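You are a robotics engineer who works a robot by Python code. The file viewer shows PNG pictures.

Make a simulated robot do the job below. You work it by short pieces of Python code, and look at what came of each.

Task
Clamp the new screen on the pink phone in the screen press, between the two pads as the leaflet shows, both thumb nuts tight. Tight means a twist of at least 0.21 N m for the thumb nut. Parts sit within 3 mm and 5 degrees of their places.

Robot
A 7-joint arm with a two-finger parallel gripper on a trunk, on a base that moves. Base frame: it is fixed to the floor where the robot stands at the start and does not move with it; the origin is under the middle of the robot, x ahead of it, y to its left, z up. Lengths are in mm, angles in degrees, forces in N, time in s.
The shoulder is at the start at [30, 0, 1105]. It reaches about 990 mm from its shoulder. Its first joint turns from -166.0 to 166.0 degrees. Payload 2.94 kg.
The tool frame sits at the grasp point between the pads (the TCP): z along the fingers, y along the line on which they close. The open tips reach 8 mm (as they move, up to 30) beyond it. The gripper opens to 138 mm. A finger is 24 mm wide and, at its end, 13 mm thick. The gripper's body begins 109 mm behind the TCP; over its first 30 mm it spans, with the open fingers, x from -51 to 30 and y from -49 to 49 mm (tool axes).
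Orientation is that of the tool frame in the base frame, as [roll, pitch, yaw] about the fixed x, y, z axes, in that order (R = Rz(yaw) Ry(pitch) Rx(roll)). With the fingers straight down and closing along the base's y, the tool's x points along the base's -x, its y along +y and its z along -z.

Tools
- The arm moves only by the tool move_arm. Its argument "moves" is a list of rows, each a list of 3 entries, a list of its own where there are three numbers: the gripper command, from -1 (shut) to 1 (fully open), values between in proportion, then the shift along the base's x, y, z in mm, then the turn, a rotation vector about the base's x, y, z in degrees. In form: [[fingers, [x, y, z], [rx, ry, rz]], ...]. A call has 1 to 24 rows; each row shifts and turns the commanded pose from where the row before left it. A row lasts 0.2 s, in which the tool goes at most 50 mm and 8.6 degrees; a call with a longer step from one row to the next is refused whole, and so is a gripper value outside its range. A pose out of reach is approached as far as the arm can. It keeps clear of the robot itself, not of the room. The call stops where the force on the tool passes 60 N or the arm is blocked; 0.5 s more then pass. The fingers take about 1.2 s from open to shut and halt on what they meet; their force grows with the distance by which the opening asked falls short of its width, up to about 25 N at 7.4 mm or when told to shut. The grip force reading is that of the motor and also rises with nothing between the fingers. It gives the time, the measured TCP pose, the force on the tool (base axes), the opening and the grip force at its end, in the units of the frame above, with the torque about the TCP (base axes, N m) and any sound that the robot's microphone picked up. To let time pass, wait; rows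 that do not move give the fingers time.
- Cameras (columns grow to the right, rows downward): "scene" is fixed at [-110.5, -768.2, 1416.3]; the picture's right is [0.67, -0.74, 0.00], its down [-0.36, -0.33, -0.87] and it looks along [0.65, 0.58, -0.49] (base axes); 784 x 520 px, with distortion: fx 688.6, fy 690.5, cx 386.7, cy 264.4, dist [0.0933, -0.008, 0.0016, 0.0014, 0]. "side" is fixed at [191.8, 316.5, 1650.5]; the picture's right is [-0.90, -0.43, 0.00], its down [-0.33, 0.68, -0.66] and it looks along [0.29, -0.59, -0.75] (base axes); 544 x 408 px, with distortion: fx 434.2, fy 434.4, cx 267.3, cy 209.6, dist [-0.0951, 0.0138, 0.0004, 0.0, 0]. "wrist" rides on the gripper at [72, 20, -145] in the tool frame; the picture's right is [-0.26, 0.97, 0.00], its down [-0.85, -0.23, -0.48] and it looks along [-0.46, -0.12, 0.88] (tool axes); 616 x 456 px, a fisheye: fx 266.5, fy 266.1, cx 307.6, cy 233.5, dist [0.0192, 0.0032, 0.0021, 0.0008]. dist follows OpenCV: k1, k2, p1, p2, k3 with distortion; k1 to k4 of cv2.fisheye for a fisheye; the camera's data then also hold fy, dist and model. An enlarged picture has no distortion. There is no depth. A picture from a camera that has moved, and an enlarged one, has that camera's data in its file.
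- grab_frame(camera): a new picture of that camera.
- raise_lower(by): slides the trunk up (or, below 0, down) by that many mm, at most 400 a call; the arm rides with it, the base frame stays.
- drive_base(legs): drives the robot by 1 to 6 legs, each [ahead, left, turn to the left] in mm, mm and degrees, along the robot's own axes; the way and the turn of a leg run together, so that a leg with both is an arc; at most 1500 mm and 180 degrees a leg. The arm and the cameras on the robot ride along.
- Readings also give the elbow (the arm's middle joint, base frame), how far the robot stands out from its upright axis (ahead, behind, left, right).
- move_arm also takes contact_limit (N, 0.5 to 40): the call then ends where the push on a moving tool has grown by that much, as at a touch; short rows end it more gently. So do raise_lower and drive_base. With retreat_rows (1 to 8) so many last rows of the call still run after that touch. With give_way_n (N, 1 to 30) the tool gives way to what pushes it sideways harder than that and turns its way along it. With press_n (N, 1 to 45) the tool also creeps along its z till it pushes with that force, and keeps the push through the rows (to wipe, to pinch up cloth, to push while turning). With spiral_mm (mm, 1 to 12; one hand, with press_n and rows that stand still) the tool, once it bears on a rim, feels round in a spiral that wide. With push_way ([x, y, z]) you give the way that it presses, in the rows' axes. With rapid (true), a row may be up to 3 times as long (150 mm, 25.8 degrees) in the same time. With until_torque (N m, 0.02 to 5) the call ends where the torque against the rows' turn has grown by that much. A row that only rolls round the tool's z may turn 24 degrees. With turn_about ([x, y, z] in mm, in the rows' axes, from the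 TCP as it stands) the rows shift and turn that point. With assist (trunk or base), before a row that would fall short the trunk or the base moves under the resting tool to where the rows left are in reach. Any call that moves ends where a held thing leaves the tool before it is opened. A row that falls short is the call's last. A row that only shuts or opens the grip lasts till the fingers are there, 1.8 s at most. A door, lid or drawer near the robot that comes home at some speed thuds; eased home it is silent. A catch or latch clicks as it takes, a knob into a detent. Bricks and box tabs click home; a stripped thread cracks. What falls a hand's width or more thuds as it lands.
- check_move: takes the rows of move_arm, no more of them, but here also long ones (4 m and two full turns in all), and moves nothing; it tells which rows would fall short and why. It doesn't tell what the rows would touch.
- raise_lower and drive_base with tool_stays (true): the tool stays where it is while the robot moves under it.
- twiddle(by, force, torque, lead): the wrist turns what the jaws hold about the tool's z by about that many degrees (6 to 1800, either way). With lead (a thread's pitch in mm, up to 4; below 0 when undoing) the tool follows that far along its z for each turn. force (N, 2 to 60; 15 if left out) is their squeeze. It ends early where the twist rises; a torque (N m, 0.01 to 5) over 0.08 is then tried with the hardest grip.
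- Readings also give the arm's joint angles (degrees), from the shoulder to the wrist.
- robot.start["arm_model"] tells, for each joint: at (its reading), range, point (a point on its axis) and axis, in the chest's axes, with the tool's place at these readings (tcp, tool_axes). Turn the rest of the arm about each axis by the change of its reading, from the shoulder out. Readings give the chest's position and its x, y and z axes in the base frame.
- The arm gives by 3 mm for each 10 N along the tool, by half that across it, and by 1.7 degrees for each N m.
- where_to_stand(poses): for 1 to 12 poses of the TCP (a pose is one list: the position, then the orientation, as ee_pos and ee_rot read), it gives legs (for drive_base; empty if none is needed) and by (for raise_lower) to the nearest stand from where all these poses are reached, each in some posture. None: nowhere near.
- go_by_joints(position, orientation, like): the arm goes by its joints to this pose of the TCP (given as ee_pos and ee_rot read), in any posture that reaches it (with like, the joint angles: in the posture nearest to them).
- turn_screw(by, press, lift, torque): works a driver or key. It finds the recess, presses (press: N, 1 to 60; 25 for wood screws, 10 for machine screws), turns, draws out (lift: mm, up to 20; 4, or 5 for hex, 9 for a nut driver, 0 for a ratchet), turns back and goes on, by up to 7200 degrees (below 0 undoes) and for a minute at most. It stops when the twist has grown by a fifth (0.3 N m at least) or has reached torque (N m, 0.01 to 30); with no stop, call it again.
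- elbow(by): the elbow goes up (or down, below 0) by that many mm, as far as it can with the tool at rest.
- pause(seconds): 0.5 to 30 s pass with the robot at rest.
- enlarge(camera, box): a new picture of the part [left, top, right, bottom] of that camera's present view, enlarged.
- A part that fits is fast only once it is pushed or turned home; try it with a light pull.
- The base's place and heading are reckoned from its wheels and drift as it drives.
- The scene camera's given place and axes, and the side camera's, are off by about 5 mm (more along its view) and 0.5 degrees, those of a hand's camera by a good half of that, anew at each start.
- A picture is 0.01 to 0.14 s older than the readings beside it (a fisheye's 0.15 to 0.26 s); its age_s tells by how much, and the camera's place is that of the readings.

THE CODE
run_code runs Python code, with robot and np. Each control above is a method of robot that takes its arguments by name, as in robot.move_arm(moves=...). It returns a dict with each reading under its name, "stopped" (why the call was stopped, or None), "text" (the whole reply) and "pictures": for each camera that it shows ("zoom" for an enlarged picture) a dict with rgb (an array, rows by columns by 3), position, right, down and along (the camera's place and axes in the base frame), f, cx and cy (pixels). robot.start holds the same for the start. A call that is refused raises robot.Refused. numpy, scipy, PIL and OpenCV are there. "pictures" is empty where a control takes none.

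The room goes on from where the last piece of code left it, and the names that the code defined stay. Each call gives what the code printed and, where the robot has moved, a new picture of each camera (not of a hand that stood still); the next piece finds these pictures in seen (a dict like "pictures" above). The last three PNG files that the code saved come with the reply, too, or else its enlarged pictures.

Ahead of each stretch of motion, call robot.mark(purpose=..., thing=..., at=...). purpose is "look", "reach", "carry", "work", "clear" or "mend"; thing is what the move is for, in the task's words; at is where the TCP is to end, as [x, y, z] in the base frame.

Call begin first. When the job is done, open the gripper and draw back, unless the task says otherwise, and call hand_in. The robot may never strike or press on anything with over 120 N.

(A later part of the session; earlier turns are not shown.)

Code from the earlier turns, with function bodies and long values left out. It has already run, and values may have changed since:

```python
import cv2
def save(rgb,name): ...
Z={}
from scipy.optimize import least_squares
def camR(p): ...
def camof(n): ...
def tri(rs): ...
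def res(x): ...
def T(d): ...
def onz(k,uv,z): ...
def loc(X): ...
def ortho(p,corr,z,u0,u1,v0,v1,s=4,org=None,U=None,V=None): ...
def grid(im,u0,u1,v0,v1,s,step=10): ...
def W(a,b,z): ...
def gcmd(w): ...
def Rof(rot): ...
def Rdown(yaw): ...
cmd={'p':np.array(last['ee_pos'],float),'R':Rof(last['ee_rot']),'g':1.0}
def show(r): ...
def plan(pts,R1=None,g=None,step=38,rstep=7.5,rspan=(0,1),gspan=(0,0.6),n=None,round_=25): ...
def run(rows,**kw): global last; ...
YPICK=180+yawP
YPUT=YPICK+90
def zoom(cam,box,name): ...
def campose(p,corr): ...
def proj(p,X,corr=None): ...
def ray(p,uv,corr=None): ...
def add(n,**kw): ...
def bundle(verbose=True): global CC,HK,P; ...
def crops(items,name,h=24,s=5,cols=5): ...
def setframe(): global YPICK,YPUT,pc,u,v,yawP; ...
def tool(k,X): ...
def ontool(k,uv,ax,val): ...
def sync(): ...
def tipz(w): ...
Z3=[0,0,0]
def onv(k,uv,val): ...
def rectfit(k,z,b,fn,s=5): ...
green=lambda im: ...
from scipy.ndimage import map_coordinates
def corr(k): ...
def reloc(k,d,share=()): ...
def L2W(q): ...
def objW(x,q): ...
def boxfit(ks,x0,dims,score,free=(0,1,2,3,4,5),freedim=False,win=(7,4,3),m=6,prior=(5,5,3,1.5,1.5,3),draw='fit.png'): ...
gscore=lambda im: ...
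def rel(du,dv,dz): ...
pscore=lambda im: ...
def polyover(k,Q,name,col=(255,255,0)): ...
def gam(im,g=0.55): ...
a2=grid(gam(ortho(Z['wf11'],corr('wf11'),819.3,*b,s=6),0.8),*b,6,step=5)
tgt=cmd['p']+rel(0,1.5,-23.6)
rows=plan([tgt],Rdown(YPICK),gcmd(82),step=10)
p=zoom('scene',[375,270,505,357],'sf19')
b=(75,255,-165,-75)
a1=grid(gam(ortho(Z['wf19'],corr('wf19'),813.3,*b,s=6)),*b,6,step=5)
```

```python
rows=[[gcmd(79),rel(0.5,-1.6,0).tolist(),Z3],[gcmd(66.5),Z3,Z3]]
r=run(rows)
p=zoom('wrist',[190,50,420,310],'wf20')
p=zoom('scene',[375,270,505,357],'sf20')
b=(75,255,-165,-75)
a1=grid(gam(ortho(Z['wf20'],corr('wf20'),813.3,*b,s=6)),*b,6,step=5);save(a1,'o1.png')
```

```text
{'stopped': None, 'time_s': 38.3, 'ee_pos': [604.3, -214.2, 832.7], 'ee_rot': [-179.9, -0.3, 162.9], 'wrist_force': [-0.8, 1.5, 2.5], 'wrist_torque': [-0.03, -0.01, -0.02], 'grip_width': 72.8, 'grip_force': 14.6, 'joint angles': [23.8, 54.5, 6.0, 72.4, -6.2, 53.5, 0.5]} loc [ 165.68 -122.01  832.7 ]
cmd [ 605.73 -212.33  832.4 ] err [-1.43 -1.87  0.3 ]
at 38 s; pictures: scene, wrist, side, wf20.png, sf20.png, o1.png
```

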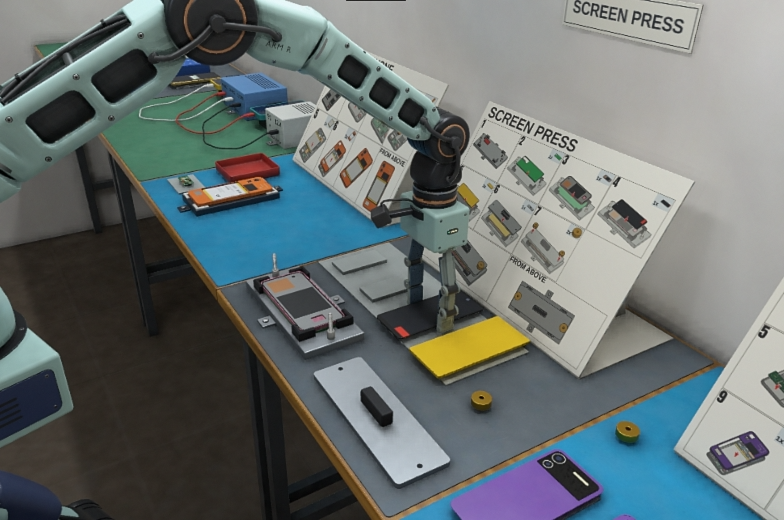

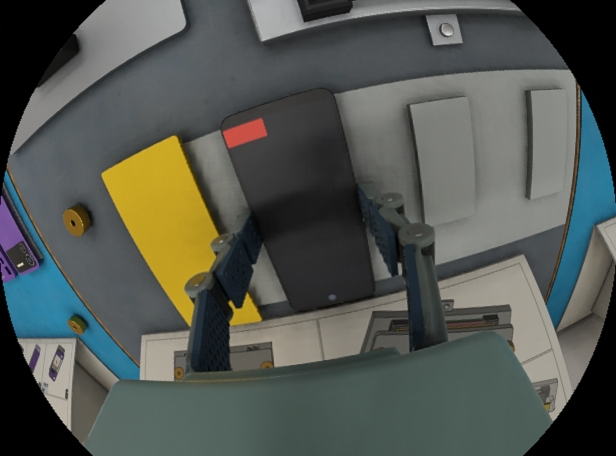

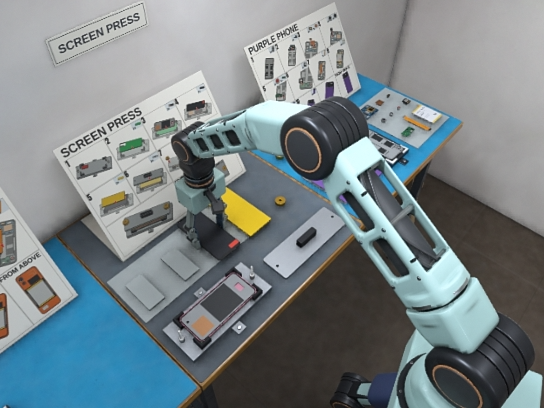

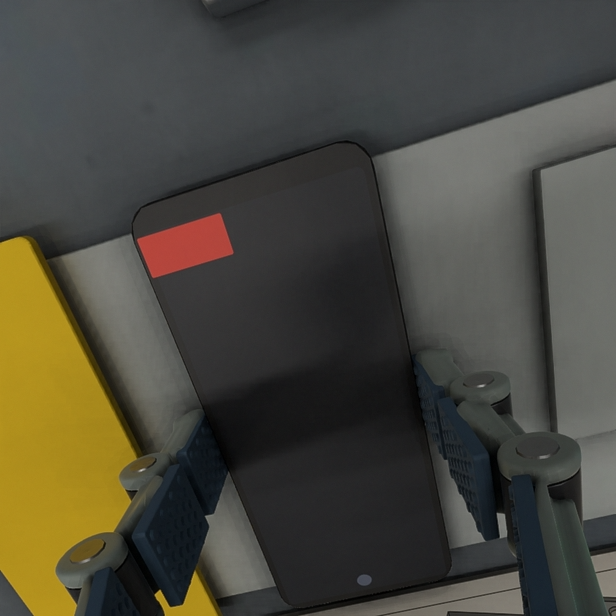

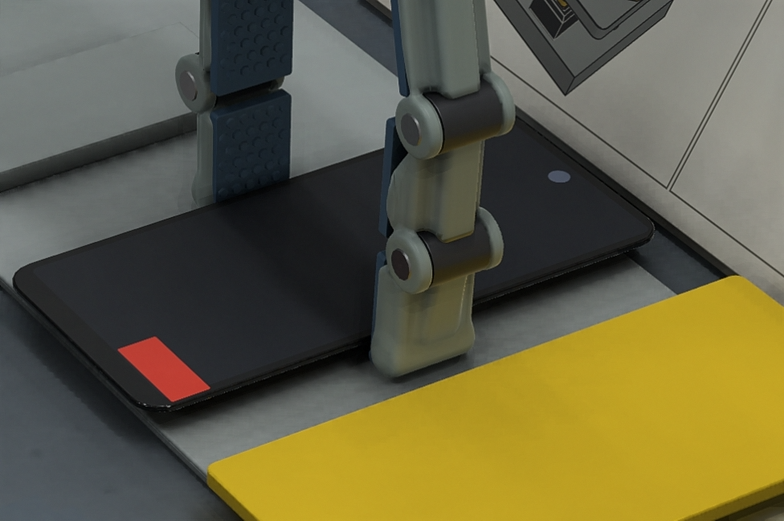

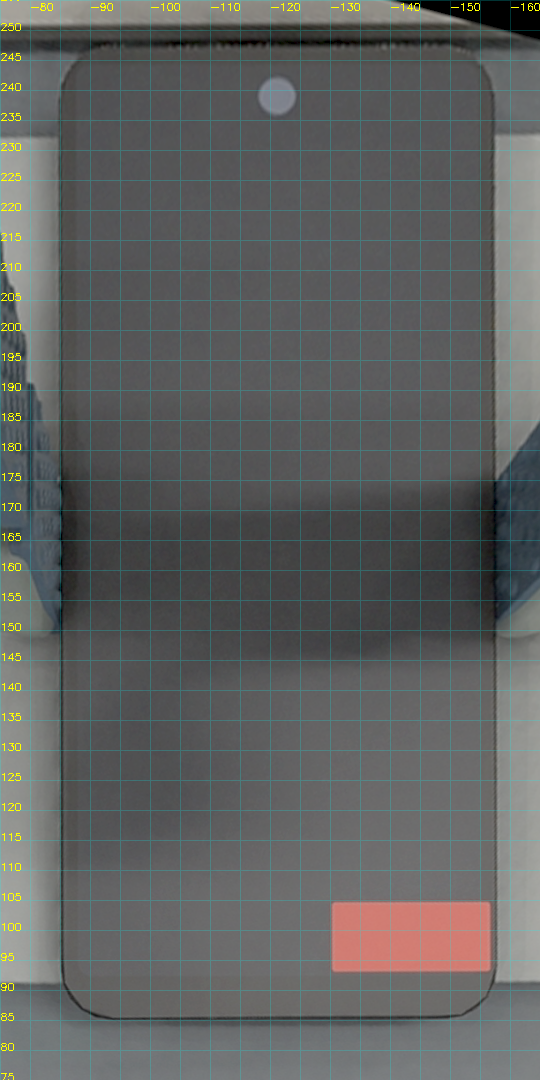

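```python
tgt=W(0.3,-0.8,859)
c=loc(cmd['p'])
rows=plan([W(c[0],c[1],893),W(0.3,-0.8,897),tgt],Rdown(YPUT),step=26,rstep=7.0,rspan=(0.2,0.85),round_=30)
robot.mark(purpose='carry',thing='new screen',at=tgt.tolist())
r=run(rows)
p=zoom('scene',[245,255,375,355],'sp21')
p=zoom('side',[160,262,275,352],'dp21')
p=zoom('wrist',[170,20,430,340],'wp21')
```

```text
{'stopped': None, 'time_s': 42.7, 'ee_pos': [481.4, -50.5, 859.5], 'ee_rot': [179.7, 0.0, -107.4], 'wrist_force': [-0.3, 0.1, 0.2], 'wrist_torque': [0.0, -0.01, 0.0], 'grip_width': 72.8, 'grip_force': 14.5, 'joint angles': [28.2, 35.0, 26.9, 111.4, -23.9, 39.4, -59.1]} loc [  0.27  -1.42 859.5 ]
cmd [481.61 -49.92 859.  ] err [-0.21 -0.58  0.5 ]
at 43 s; pictures: scene, wrist, side, sp21.png, dp21.png, wp21.png
```

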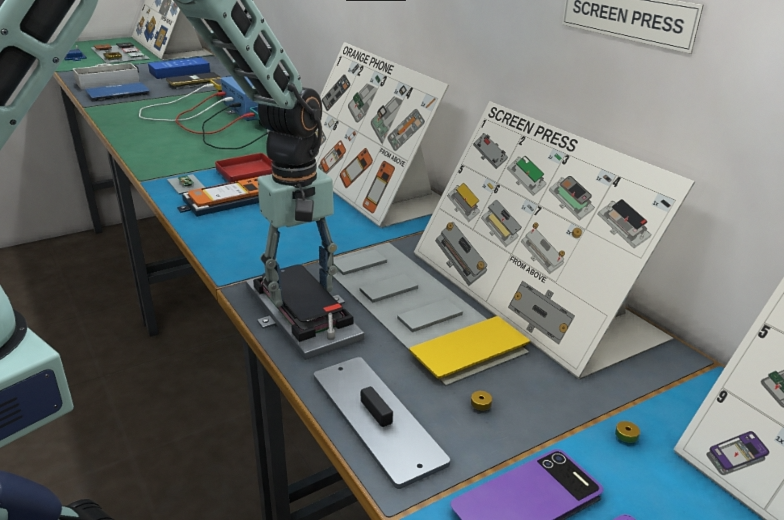

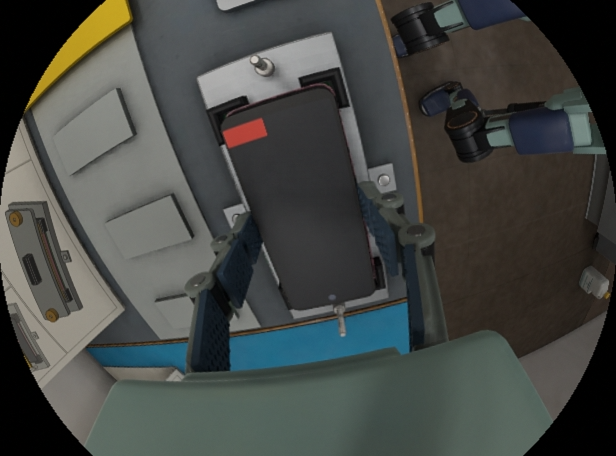

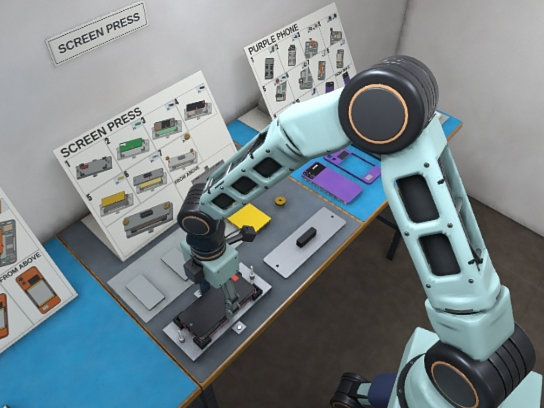

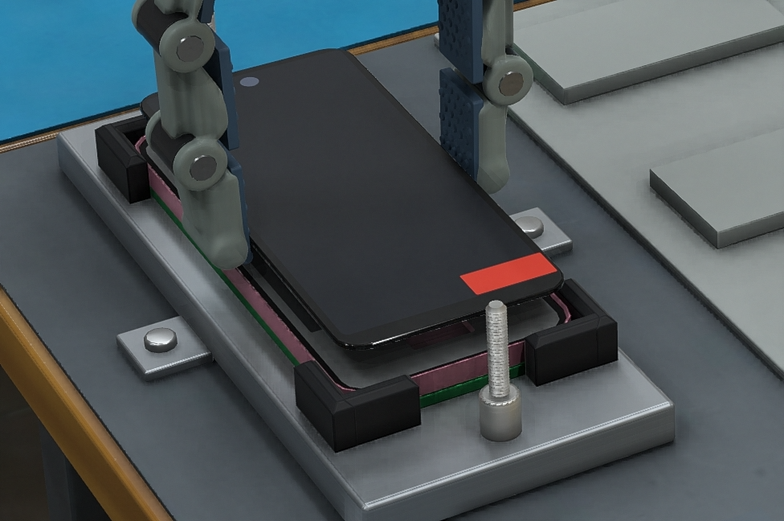

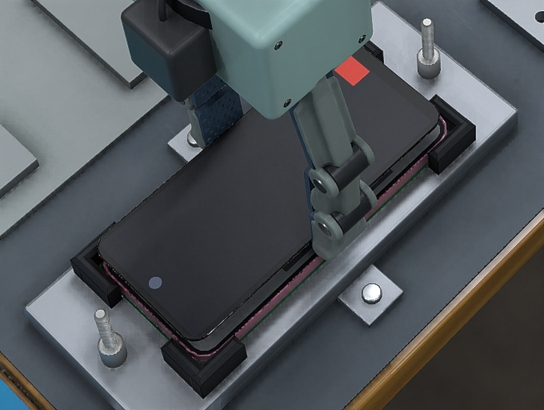

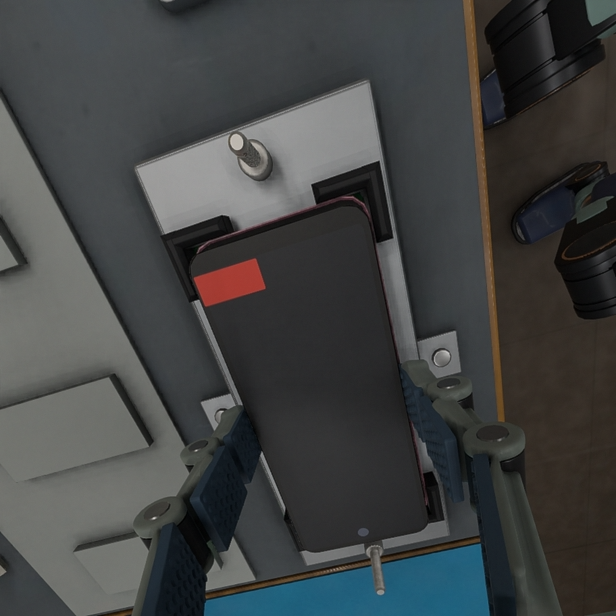

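```python
def rectpts(a0,a1,b0,b1,z=0,m=1.5,n=14):
    out=[]
    for t in np.linspace(a0+m,a1-m,n): out+=[((t,b0,z),(1,0,0)),((t,b1,z),(1,0,0))]
    for t in np.linspace(b0+m,b1-m,n): out+=[((a0,t,z),(0,1,0)),((a1,t,z),(0,1,0))]
    return out
def circpts(a,b,r,z=0,n=24): return [((a+r*np.cos(t),b+r*np.sin(t),z),(-np.sin(t),np.cos(t),0)) for t in np.arange(n)*2*np.pi/n]
def edgesamples(k,x,model,wn,thr=4):
    im=cv2.GaussianBlur(Z[k]['rgb'].astype(np.float32),(0,0),0.6);S=[]
    for i,(q,e) in enumerate(model):
        q=np.array(q,float);a=proj(Z[k],objW(x,q),corr(k));tg=proj(Z[k],objW(x,q+0.2*np.array(e)),corr(k))-a;tg/=np.linalg.norm(tg);nn=np.array([tg[1],-tg[0]])
        ss=np.arange(-wn-0.5,wn+0.51,0.25);pp=a+ss[:,None]*nn
        if pp.min()<1 or pp[:,0].max()>im.shape[1]-2 or pp[:,1].max()>im.shape[0]-2: continue
        f=np.stack([map_coordinates(im[...,c],[pp[:,1],pp[:,0]],order=1) for c in range(3)],1)
        gr=np.linalg.norm(f[4:]-f[:-4],axis=1);sm=ss[2:-2];j=np.argmax(gr)
        if gr[j]<thr or j==0 or j==len(gr)-1: continue
        w=np.clip(gr-0.6*gr[j],0,None)*(np.abs(sm-sm[j])<1.6);S.append((k,q,a+(w@sm/w.sum())*nn,nn,i))
    return S
def edgefit(ks,x0,model,free=(0,1,2,3,4,5),win=(5,3,2),prior=(5,5,3,1.5,1.5,3),draw='fit.png',thr=8):
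    x=np.array(x0,float);xp=x.copy();idx=list(free)
    for wn in win:
        SS={k:edgesamples(k,x,model[k] if isinstance(model,dict) else model,wn,thr) for k in ks}
        def res(y,raw=False):
            xx=x.copy();xx[idx]=y
            r={k:((proj(Z[k],objW(xx,np.array([s[1] for s in S])),corr(k))-np.array([s[2] for s in S]))*np.array([s[3] for s in S])).sum(1) for k,S in SS.items() if S}
            return r if raw else np.r_[np.concatenate(list(r.values()))/0.5,(xx-xp)/np.array(prior)]
        x[idx]=least_squares(res,x[idx],loss='cauchy').x
    r=res(x[idx],True);print('fit',x,{k:(len(q),round(float(np.median(np.abs(q))),2)) for k,q in r.items()})
    if draw:
        ims=[]
        for k in ks:
            im=Z[k]['rgb'].copy()
            for s_,e in zip(SS[k],r.get(k,[])): cv2.circle(im,tuple(np.round(s_[2]).astype(int).tolist()),1,(0,255,0) if abs(e)<1 else (255,0,255),-1)
            ims.append(cv2.copyMakeBorder(im,0,616-im.shape[0],0,0,cv2.BORDER_CONSTANT))
        save(np.hstack(ims),draw)
    return x
# part-frame views: x across (to +u when placed), y along (to +v when placed)
def partview(k,x,s=6,hw=42,hl=88,z=0):
    xs=np.arange(-hw,hw,1/s);ys=np.arange(hl,-hl,-1/s);Q=np.zeros((len(ys),len(xs),3));Q[...,0]=xs[None];Q[...,1]=ys[:,None];Q[...,2]=z
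    m=proj(Z[k],objW(np.array(x,float),Q.reshape(-1,3)),corr(k)).reshape(len(ys),len(xs),2).astype(np.float32)
    return cv2.remap(Z[k]['rgb'],m[...,0],m[...,1],cv2.INTER_CUBIC),xs,ys
def edges1d(prof,coord,thr):
    gr=np.linalg.norm(np.gradient(cv2.GaussianBlur(prof[None].astype(np.float32),(0,0),1.0)[0],axis=0),axis=1)
    return [(round(float(coord[i]+(coord[1]-coord[0])*0.5*(gr[i-1]-gr[i+1])/(gr[i-1]-2*gr[i]+gr[i+1])),2),int(gr[i])) for i in range(1,len(gr)-1) if gr[i]>thr and gr[i]>=gr[i-1] and gr[i]>gr[i+1]]
def scan(im,xs,ys,rowsY=(),colsX=(),thr=3,h=1.0):
    for y in rowsY: print('y',y,edges1d(im[np.abs(ys-y)<h].mean(0),xs,thr))
    for x_ in colsX: print('x',x_,edges1d(im[:,np.abs(xs-x_)<h].mean(1),ys,thr))
im,xs,ys=partview('wf13',[166.11,-18.58,820.62,0,0,-89.69]);print('phone rim');scan(im,xs,ys,(-45,65),(-15,20))
im,xs,ys=partview('wf13',[166.11,-18.58,820.62,0,0,-89.69],z=-1.3);print('phone floor');scan(im,xs,ys,(-62,-30,55,72),(-15,0,18.5))
im2,xs,ys=partview('wf20',[166.3,-121.4,813.3,0,0,-89.9]);print('screen');scan(im2,xs,ys,(-67,-40,40,72.7),(0,20),thr=2)
save(np.hstack([im,gam(im2)]),'o1.png')
```

```text
phone rim
y -45 [(-38.27, 3), (-37.65, 25), (-36.95, 11), (-36.39, 30), (-34.29, 38), (-31.45, 21), (31.3, 22), (33.33, 3), (33.99, 44), (36.25, 28), (37.04, 29), (37.67, 36)]
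y 65 [(-37.64, 31), (-36.37, 32), (-34.29, 36), (-33.49, 3), (-28.54, 7), (7.12, 7), (33.26, 3), (34.05, 35), (36.2, 28), (37.71, 24)]
x -15 [(87.66, 16), (86.84, 15), (81.75, 13), (79.95, 26), (77.36, 27), (76.46, 4), (70.81, 5), (37.25, 6), (24.6, 27), (-45.5, 31), (-78.98, 46), (-81.08, 32), (-81.7, 20), (-82.31, 52), (-83.51, 6)]
x 20 [(87.18, 23), (81.65, 10), (79.86, 26), (77.3, 28), (76.34, 3), (71.85, 14), (67.0, 16), (24.54, 27), (-45.52, 29), (-78.98, 48), (-81.09, 32), (-81.68, 22), (-82.3, 48), (-82.98, 3), (-83.29, 3)]
phone floor
y -62 [(-38.47, 3), (-37.8, 32), (-37.15, 14), (-36.53, 36), (-34.39, 43), (-9.88, 11), (-9.15, 3), (-8.69, 3), (8.45, 10), (9.31, 19), (9.93, 35), (34.42, 43), (36.69, 31), (37.52, 25), (38.13, 29), (40.05, 3)]
y -30 [(-37.79, 21), (-36.52, 28), (-34.38, 36), (-31.57, 27), (31.77, 28), (34.44, 39), (36.7, 25), (37.52, 23), (38.17, 27)]
y 55 [(-38.72, 3), (-37.77, 26), (-36.49, 32), (-34.37, 37), (-33.63, 3), (-28.64, 7), (7.35, 7), (33.69, 3), (34.48, 36), (36.68, 27), (37.51, 12), (38.24, 15)]
y 72 [(-37.79, 30), (-37.04, 18), (-36.39, 25), (-34.3, 32), (-33.4, 3), (16.1, 17), (21.38, 20), (33.51, 3), (34.39, 32), (36.61, 25), (37.45, 10), (38.21, 27)]
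x -15 [(83.0, 13), (81.19, 26), (78.58, 27), (77.66, 4), (71.95, 5), (38.14, 6), (25.39, 27), (-45.29, 30), (-79.02, 46), (-81.15, 34), (-81.79, 21), (-82.38, 51), (-83.59, 6)]
x 0 [(87.3, 3), (83.01, 12), (81.14, 25), (78.58, 25), (77.57, 3), (71.93, 5), (38.11, 6), (26.19, 3), (25.36, 27), (-45.29, 29), (-54.65, 25), (-55.19, 17), (-55.88, 5), (-66.25, 3), (-67.17, 5), (-68.0, 4), (-68.6, 12), (-79.02, 47), (-81.18, 34), (-81.77, 21), (-82.37, 54), (-83.68, 7)]
x 18.5 [(82.92, 11), (81.1, 25), (78.55, 26), (77.53, 3), (74.58, 3), (73.62, 25), (67.75, 24), (25.33, 28), (-45.31, 29), (-79.02, 48), (-81.16, 35), (-81.78, 22), (-82.38, 52), (-83.5, 4)]
screen
y -67 [(-40.96, 3), (-40.23, 3), (-38.95, 4), (-37.58, 3), (-36.53, 21), (-35.95, 14), (-33.64, 2), (8.72, 28), (35.11, 30), (36.32, 29), (38.24, 3), (41.05, 3)]
y -40 [(-41.33, 2), (-40.61, 2), (-37.55, 2), (-36.54, 21), (-35.94, 10), (-35.35, 3), (35.7, 9), (36.29, 27), (38.35, 2), (41.41, 2)]
y 40 [(-41.48, 2), (-39.85, 3), (-38.92, 2), (-37.87, 3), (-36.56, 18), (-35.9, 5), (-33.7, 2), (33.56, 2), (35.38, 4), (36.08, 27), (38.78, 3)]
y 72.7 [(-36.49, 11), (-33.66, 2), (-3.15, 18), (1.99, 2), (2.84, 19), (33.48, 2), (35.32, 4), (36.04, 14)]
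x 0 [(86.49, 2), (84.85, 19), (82.38, 3), (81.04, 9), (75.72, 14), (69.8, 16), (-80.59, 16), (-81.19, 7), (-82.24, 7)]
x 20 [(87.91, 3), (87.34, 3), (84.91, 21), (83.77, 2), (82.42, 6), (81.26, 10), (80.28, 2), (-61.6, 28), (-73.16, 30), (-80.53, 18), (-81.14, 10), (-82.21, 7)]
at 43 s; pictures: o1.png
```

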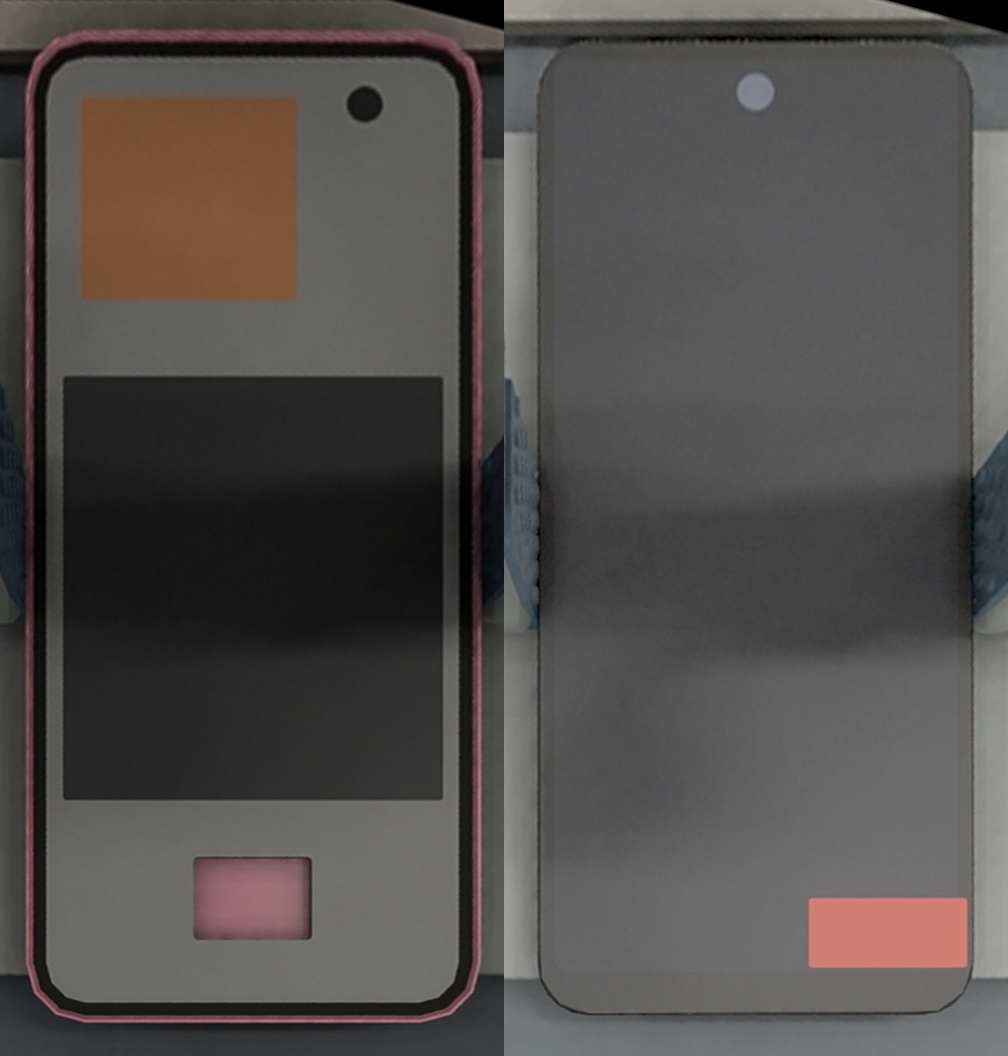

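```python
MPH=rectpts(-31.62,31.72,-45.25,25.4,n=24)+rectpts(-28.68,7.3,38.18,72.0,n=14)+circpts(18.7,70.72,2.95)+rectpts(-9.9,9.9,-68.6,-54.65,n=6)
MSC=rectpts(8.87,35.26,-73.1,-61.55,n=12)+circpts(0,72.8,3.0,n=36)
xP=edgefit(['sp16','dp16'],[0,-0.5,826.3,0,0,0],MPH,draw=None)
xP15=edgefit(['sp15','dp15'],[0,-0.5,826.8,0,0,0],MPH,draw=None)
reloc('wp15',{'studB':(224,132),'tabN':(448.5,368),'baseFB':(119.5,161),'baseNB':(373,67)})
xP15w=edgefit(['sp15','dp15','wp15'],xP15,MPH,draw=None)
reloc('wp21',{'studB':(236.5,141.5),'studA':(380,592),'tabN':(442,357),'baseFB':(136,169),'baseNB':(369,82)})
xS=edgefit(['sp21','dp21'],[0,-0.5,840,0,0,0],MSC,draw=None,prior=(5,5,3,1,1,3))
OUT=[((sx*36.4,t,0),(0,1,0)) for sx in (1,-1) for t in list(np.linspace(-70,-20,14))+list(np.linspace(25,70,10))]+[((t,-81.0,0),(1,0,0)) for t in np.linspace(-27,27,14)]
xS2=edgefit(['sp21','dp21','wp21'],xS,{'sp21':MSC,'dp21':MSC,'wp21':MSC+OUT},prior=(5,5,3,1,1,3))
```

```text
fit [ -0.28   0.19 825.12   0.34  -0.13   0.37] {'sp16': (200, 0.19), 'dp16': (200, 0.68)}
fit [ -0.32   0.17 825.82   0.51   0.22   0.2 ] {'sp15': (171, 0.16), 'dp15': (170, 0.47)}
reloc wp15 [ 0.46  0.56 -2.46 -0.16  0.22 -0.12] {'studB': [0.5, 0.1], 'tabN': [-0.6, 0.6], 'baseFB': [-0.5, 0.3], 'baseNB': [0.3, -0.7]}
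fit [ -0.41   0.15 825.88   0.54   0.19   0.23] {'sp15': (171, 0.17), 'dp15': (174, 0.56), 'wp15': (178, 0.25)}
reloc wp21 [ 0.45  1.86 -0.98 -0.17  0.01 -0.15] {'studB': [0.6, 1.0], 'studA': [-0.2, 0.0], 'tabN': [-0.0, 1.1], 'baseFB': [-0.1, -0.3], 'baseNB': [-0.4, -1.9]}
fit [  0.73   1.05 839.97   0.2    0.58  -0.41] {'sp21': (84, 0.09), 'dp21': (62, 0.56)}
fit [  0.74   1.03 839.97   0.26   0.46  -0.36] {'sp21': (84, 0.17), 'dp21': (62, 0.61), 'wp21': (138, 0.41)}
at 43 s; pictures: fit.png
```

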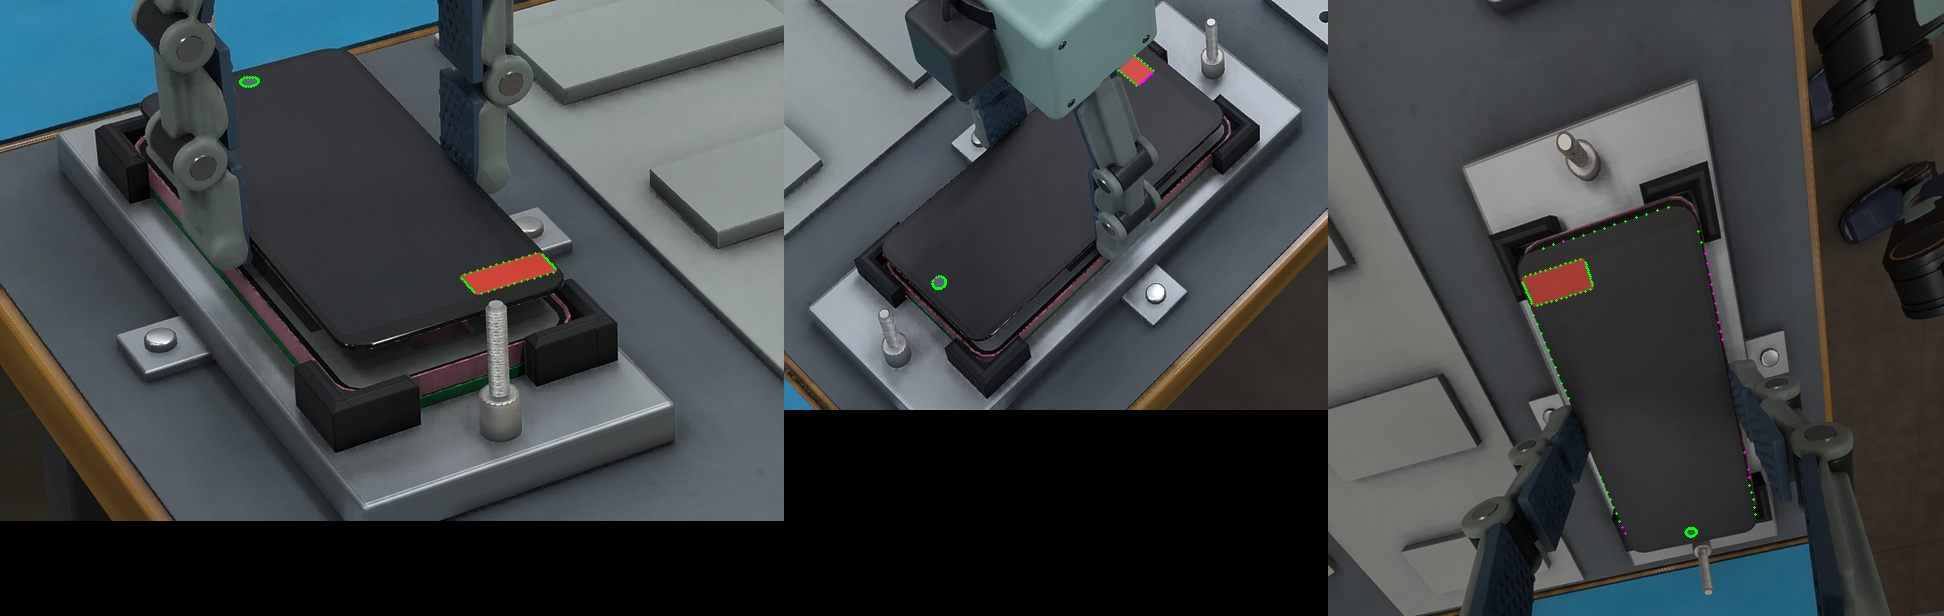

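```python
g=cmd['g']
rows=[[g,rel(-0.6,-0.5,-2.5).tolist(),[0,0,0.4]],[g,rel(-0.4,-0.35,-2.3).tolist(),[0,0,0.32]]]
robot.mark(purpose='carry',thing='new screen',at=W(-0.3,-1.5,853).tolist())
r=run(rows)
p=zoom('scene',[245,255,375,355],'sp22')
p=zoom('side',[160,262,275,352],'dp22')
p=zoom('wrist',[170,20,430,340],'wp22')
xS=edgefit(['sp22','dp22'],[-0.3,0.2,835.2,0.2,0.5,0.3],MSC,draw=None,prior=(5,5,3,1,1,3))
p=zoom('wrist',[195,60,355,150],'wq22');save(gam(p['rgb'],0.7),'wq22.png')
```

```text
{'stopped': None, 'time_s': 43.4, 'ee_pos': [481.9, -48.9, 853.2], 'ee_rot': [179.8, 0.0, -106.6], 'wrist_force': [0.4, 0.4, -0.5], 'wrist_torque': [0.03, 0.04, 0.01], 'grip_width': 72.8, 'grip_force': 15.3, 'joint angles': [27.9, 35.5, 26.7, 111.6, -24.5, 38.8, -59.4]} loc [  0.28   0.26 853.2 ]
cmd [480.4  -50.44 854.2 ] err [ 1.5   1.54 -1.  ]
fit [ -0.33   1.56 834.75   0.15   0.68   0.43] {'sp22': (83, 0.08), 'dp22': (61, 0.58)}
at 43 s; pictures: scene, wrist, side, dp22.png, wp22.png, wq22.png
```

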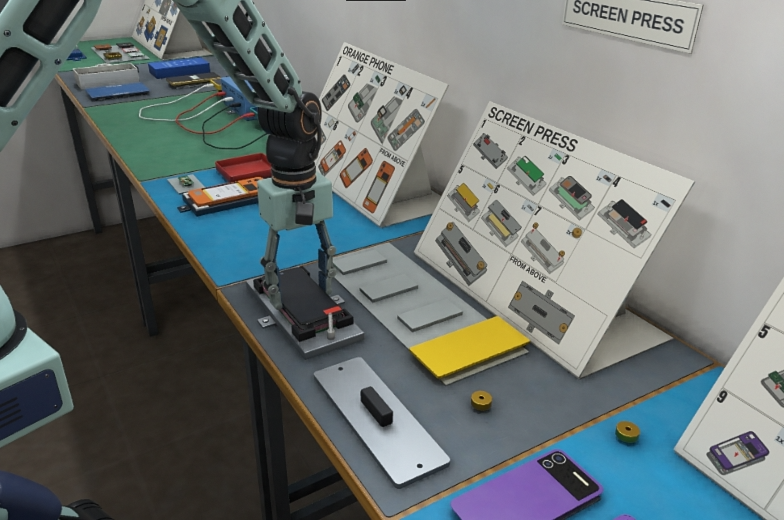

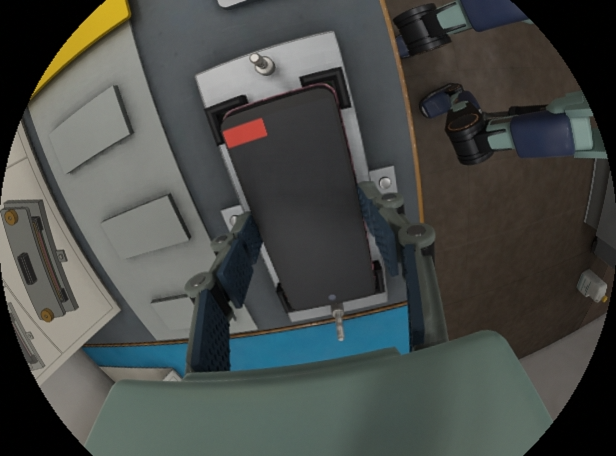

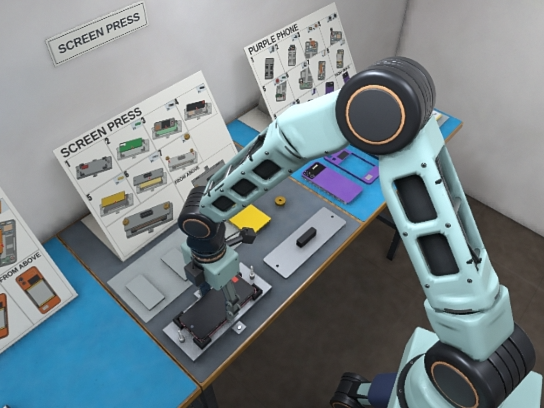

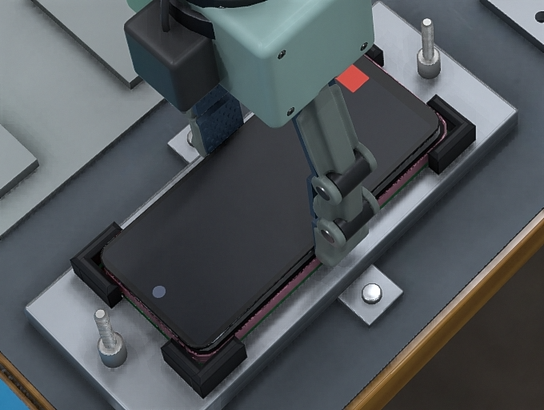

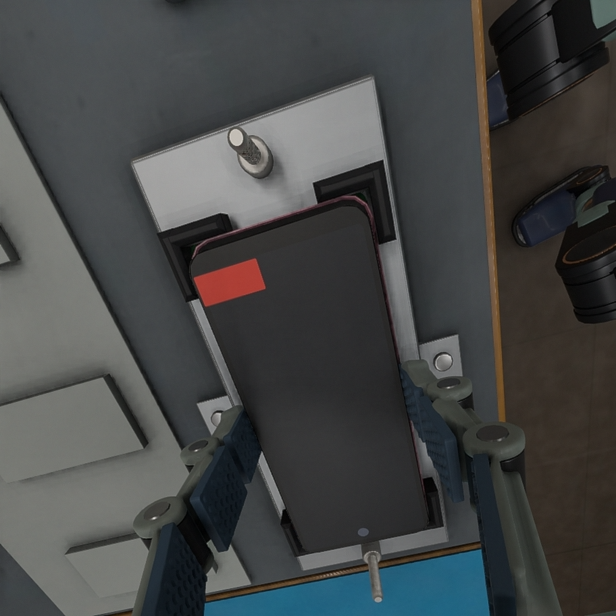

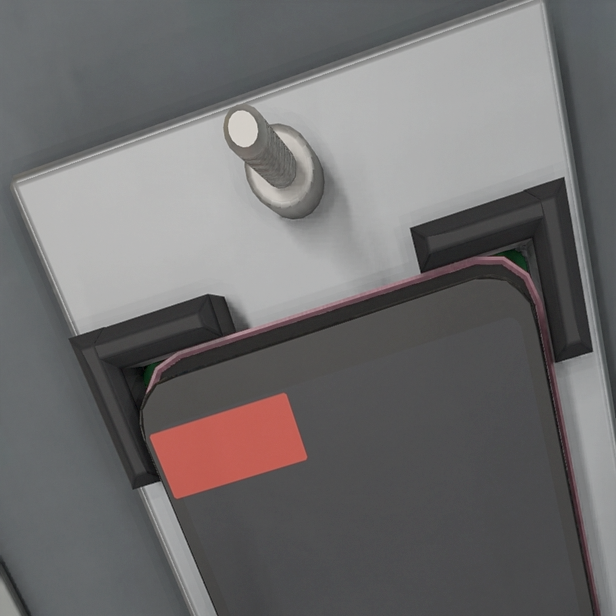

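```python
def gapcheck(k,zs,zr=826.4):
    im,xs,ys=partview(k,[0,0,zs,0,0,0],hw=44,hl=90);print('at screen height');scan(im[ys<-55],xs,ys[ys<-55],(-67,),(-10,0,15),thr=4)
    im2,xs,ys=partview(k,[0,0,zr,0,0,0],hw=44,hl=90);print('at rim height');scan(im2[ys<-55],xs,ys[ys<-55],(-67,),(-10,0,15),thr=4)
    save(cv2.resize(gam(np.vstack([im[ys<-50],im2[ys<-50]]),0.7),None,fx=2,fy=2),'o1.png')
reloc('wp22',{'studB':(235.5,137),'studA':(378,599),'tabN':(444,361.5),'baseFB':(132.5,162),'baseNB':(372,77)},share=['wq22'])
gapcheck('wq22',834.75)
xS2=edgefit(['sp22','dp22','wp22'],xS,{'sp22':MSC,'dp22':MSC,'wp22':MSC+OUT},prior=(5,5,3,1,1,3),draw=None)
```

```text
reloc wp22 [ 0.71  0.66 -1.15 -0.2   0.14 -0.23] {'studB': [0.8, 0.0], 'studA': [-0.6, 0.0], 'tabN': [-0.6, 0.2], 'baseFB': [-0.6, 1.3], 'baseNB': [0.6, -1.3]}
at screen height
y -67 [(-42.48, 7), (-40.36, 7), (-37.69, 14), (-37.24, 5), (-36.81, 4), (-36.06, 11), (-35.57, 17), (9.64, 33), (36.16, 34), (37.15, 16), (38.52, 4), (39.35, 10), (41.33, 8), (43.01, 13)]
x -10 [(-79.4, 17), (-81.7, 19), (-82.27, 33), (-84.94, 4)]
x 0 [(-79.28, 20), (-81.63, 20), (-82.24, 34), (-84.93, 4)]
x 15 [(-60.03, 34), (-71.68, 33), (-79.14, 20), (-81.66, 18), (-82.16, 39), (-82.74, 53), (-88.63, 39)]
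at rim height
y -67 [(-43.65, 8), (-41.46, 7), (-39.19, 4), (-38.63, 14), (-38.16, 5), (-36.93, 12), (-36.41, 17), (11.08, 31), (38.95, 33), (39.98, 16), (42.32, 10)]
x -10 [(-79.72, 17), (-82.13, 18), (-82.72, 33), (-83.26, 8), (-85.54, 5)]
x 0 [(-79.6, 20), (-82.01, 20), (-82.7, 36), (-85.52, 4)]
x 15 [(-59.37, 33), (-71.62, 31), (-79.44, 19), (-82.05, 20), (-82.63, 41), (-83.21, 50), (-84.09, 4), (-85.47, 6), (-87.15, 7), (-88.05, 9)]
fit [ -0.2    1.53 834.83   0.21   0.59   0.3 ] {'sp22': (83, 0.13), 'dp22': (61, 0.13), 'wp22': (121, 0.8)}
at 43 s; pictures: o1.png
```

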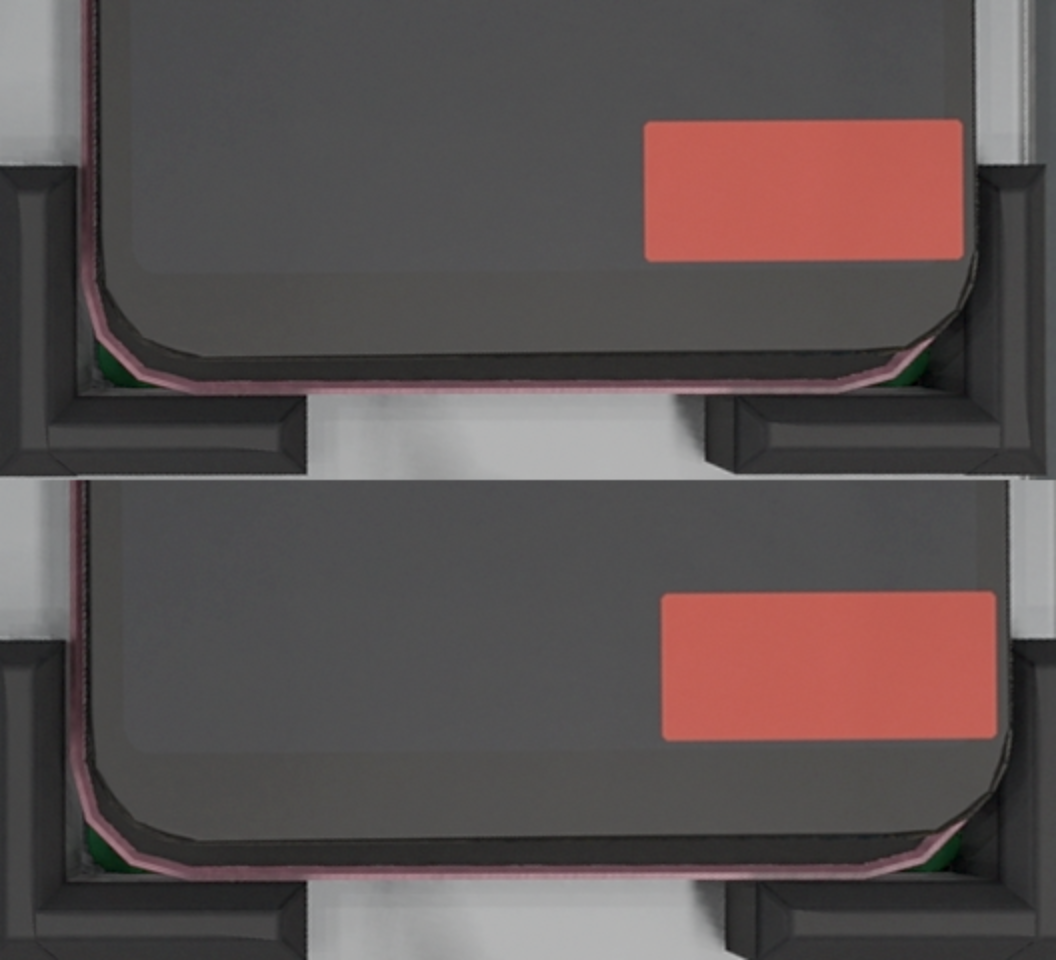

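```python
def guideview(k,z):
    im,xs,ys=partview(k,[0,0,z,0,0,0],s=8,hw=50,hl=95);return gam(im,0.6),xs,ys
out=[]
for k,zp in (('wp15',827.2),('wq22',834.75),('wq22',826.4)):
    im,xs,ys=guideview(k,830);print(k,'guide plane');scan(im[ys<-55],xs,ys[ys<-55],(-70,),(-28,28),thr=1.5,h=2.5);out.append(im[ys<-55])
    im,xs,ys=guideview(k,zp);print(k,'part plane',zp);scan(im[ys<-55],xs,ys[ys<-55],(-58,),(0,),thr=4,h=1.5)
    print('cam',loc(campose(Z[k],corr(k))[1]))
save(np.vstack(out[:2]),'o1.png')
```

```text
wp15 guide plane
y -70 [(-48.9, 3), (-47.48, 7), (-46.87, 22), (-46.01, 6), (-45.37, 38), (-44.7, 3), (-43.3, 7), (-41.25, 7), (-39.1, 6), (-38.48, 35), (-37.13, 29), (-36.48, 4), (-35.79, 3), (-35.12, 35), (-34.4, 2), (-10.7, 6), (-9.35, 1), (6.98, 1), (8.08, 3), (8.75, 10), (32.32, 2), (33.08, 33), (33.79, 3), (34.54, 3), (35.21, 27), (36.05, 7), (36.84, 42), (37.66, 7), (38.16, 10), (41.34, 7), (43.21, 8), (43.86, 2), (44.8, 11)]
x -28 [(-80.05, 31), (-80.65, 2), (-82.1, 24), (-83.37, 37), (-83.87, 5), (-85.9, 8), (-87.83, 9), (-88.39, 2), (-89.6, 3), (-90.16, 46), (-90.77, 3), (-92.32, 1), (-94.53, 1)]
x 28 [(-79.79, 17), (-81.89, 19), (-83.24, 28), (-83.84, 5), (-85.86, 9), (-87.77, 9), (-89.47, 4), (-90.05, 46), (-90.64, 2), (-92.42, 1), (-94.59, 1)]
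wp15 part plane 827.2
y -58 [(-47.95, 11), (-47.33, 22), (-38.79, 11), (-37.41, 27), (-36.73, 4), (-36.1, 4), (-35.39, 35), (-10.61, 13), (8.69, 12), (9.29, 26), (34.03, 32), (36.17, 23), (37.13, 11), (43.14, 16), (44.29, 13)]
x 0 [(-55.6, 17), (-56.16, 9), (-68.96, 5), (-69.62, 12), (-80.17, 39), (-82.23, 29), (-82.97, 16)]
cam [-21.73 -73.52 990.05]
wq22 guide plane
y -70 [(-48.5, 6), (-47.68, 2), (-47.2, 16), (-46.43, 28), (-46.0, 5), (-45.67, 8), (-45.13, 56), (-44.63, 2), (-43.0, 9), (-40.93, 8), (-39.2, 1), (-38.67, 8), (-38.21, 23), (-37.22, 2), (-36.54, 25), (-36.02, 22), (-33.47, 1), (10.48, 21), (37.76, 21), (38.97, 21), (40.23, 7), (41.13, 9), (43.1, 10), (43.7, 3), (44.79, 15), (46.12, 1), (47.92, 1)]
x -28 [(-72.7, 2), (-79.4, 6), (-79.76, 8), (-80.3, 1), (-81.95, 20), (-83.12, 31), (-83.6, 4), (-85.65, 9), (-85.83, 8), (-87.61, 9), (-88.13, 2), (-89.5, 1), (-89.98, 59), (-91.0, 2), (-92.12, 3)]
x 28 [(-59.56, 25), (-71.57, 25), (-72.23, 2), (-79.2, 25), (-79.67, 5), (-81.72, 17), (-82.24, 4), (-83.0, 30), (-83.53, 5), (-85.7, 10), (-87.56, 9), (-88.04, 1), (-89.9, 64), (-90.95, 1), (-92.17, 2)]
wq22 part plane 834.75
y -58 [(-47.49, 28), (-46.43, 19), (-45.69, 31), (-45.24, 4), (-44.95, 6), (-39.62, 6), (-37.33, 16), (-36.82, 22), (-36.35, 8), (-36.08, 23), (-35.66, 26), (36.87, 10), (37.25, 58), (40.82, 18), (41.26, 13), (41.65, 27), (42.21, 12)]
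x 0 [(-79.29, 28), (-79.75, 6), (-81.6, 26), (-82.24, 33), (-82.73, 10)]
cam [ -18.92  -73.26 1000.15]
wq22 guide plane
y -70 [(-48.5, 6), (-47.68, 2), (-47.2, 16), (-46.43, 28), (-46.0, 5), (-45.67, 8), (-45.13, 56), (-44.63, 2), (-43.0, 9), (-40.93, 8), (-39.2, 1), (-38.67, 8), (-38.21, 23), (-37.22, 2), (-36.54, 25), (-36.02, 22), (-33.47, 1), (10.48, 21), (37.76, 21), (38.97, 21), (40.23, 7), (41.13, 9), (43.1, 10), (43.7, 3), (44.79, 15), (46.12, 1), (47.92, 1)]
x -28 [(-72.7, 2), (-79.4, 6), (-79.76, 8), (-80.3, 1), (-81.95, 20), (-83.12, 31), (-83.6, 4), (-85.65, 9), (-85.83, 8), (-87.61, 9), (-88.13, 2), (-89.5, 1), (-89.98, 59), (-91.0, 2), (-92.12, 3)]
x 28 [(-59.56, 25), (-71.57, 25), (-72.23, 2), (-79.2, 25), (-79.67, 5), (-81.72, 17), (-82.24, 4), (-83.0, 30), (-83.53, 5), (-85.7, 10), (-87.56, 9), (-88.04, 1), (-89.9, 64), (-90.95, 1), (-92.17, 2)]
wq22 part plane 826.4
y -58 [(-49.07, 29), (-47.81, 18), (-47.04, 31), (-46.66, 4), (-46.26, 7), (-40.64, 5), (-38.25, 17), (-37.72, 23), (-37.25, 9), (-36.93, 23), (-36.51, 26), (39.67, 9), (40.09, 56), (43.84, 18), (44.32, 12), (44.71, 26), (45.3, 12)]
x 0 [(-79.62, 30), (-80.07, 6), (-82.01, 26), (-82.7, 31), (-83.22, 10)]
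cam [ -18.92  -73.26 1000.15]
at 43 s; pictures: o1.png
```

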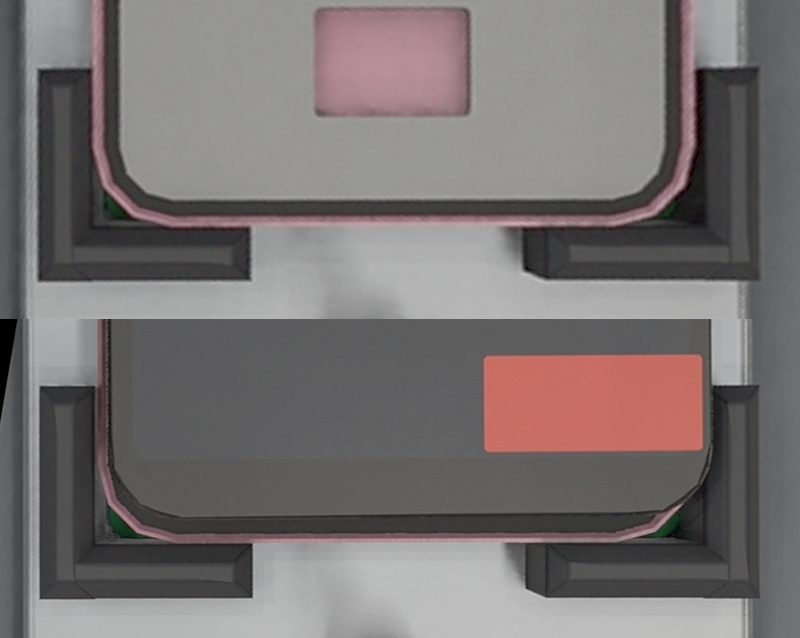

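```python
rows=[[g,rel(-0.5,-1.6,0).tolist(),Z3],[g,[0,0,-0.7],Z3],[g,[0,0,-0.7],Z3]]
r=run(rows,contact_limit=2.5)
def measure_screen(n,z0):
    p=zoom('scene',[245,255,375,355],f'sp{n}')
    p=zoom('side',[160,262,275,352],f'dp{n}')
    p=zoom('wrist',[170,20,430,340],f'wp{n}')
    xS=edgefit([f'sp{n}',f'dp{n}'],[-0.7,0,z0,0.2,0.5,0.4],MSC,draw=None,prior=(5,5,3,1,1,3))
    p=zoom('wrist',[195,60,355,150],f'wq{n}');save(gam(p['rgb'],0.7),f'wq{n}.png');return xS
xS=measure_screen(23,833.4)
```

```text
{'stopped': None, 'time_s': 44.2, 'ee_pos': [479.3, -50.5, 853.7], 'ee_rot': [179.8, 0.0, -106.6], 'wrist_force': [-0.6, -0.2, 0.2], 'wrist_torque': [-0.01, -0.02, 0.05], 'grip_width': 72.8, 'grip_force': 15.2, 'joint angles': [28.2, 35.4, 26.7, 111.9, -24.5, 38.6, -59.6]} loc [ -1.74  -2.03 853.7 ]
cmd [479.46 -51.82 852.8 ] err [-0.16  1.32  0.9 ]
fit [ -1.3   -0.22 834.72   0.18   0.6    0.45] {'sp23': (83, 0.09), 'dp23': (61, 0.8)}
at 44 s; pictures: scene, wrist, side, dp23.png, wp23.png, wq23.png
```

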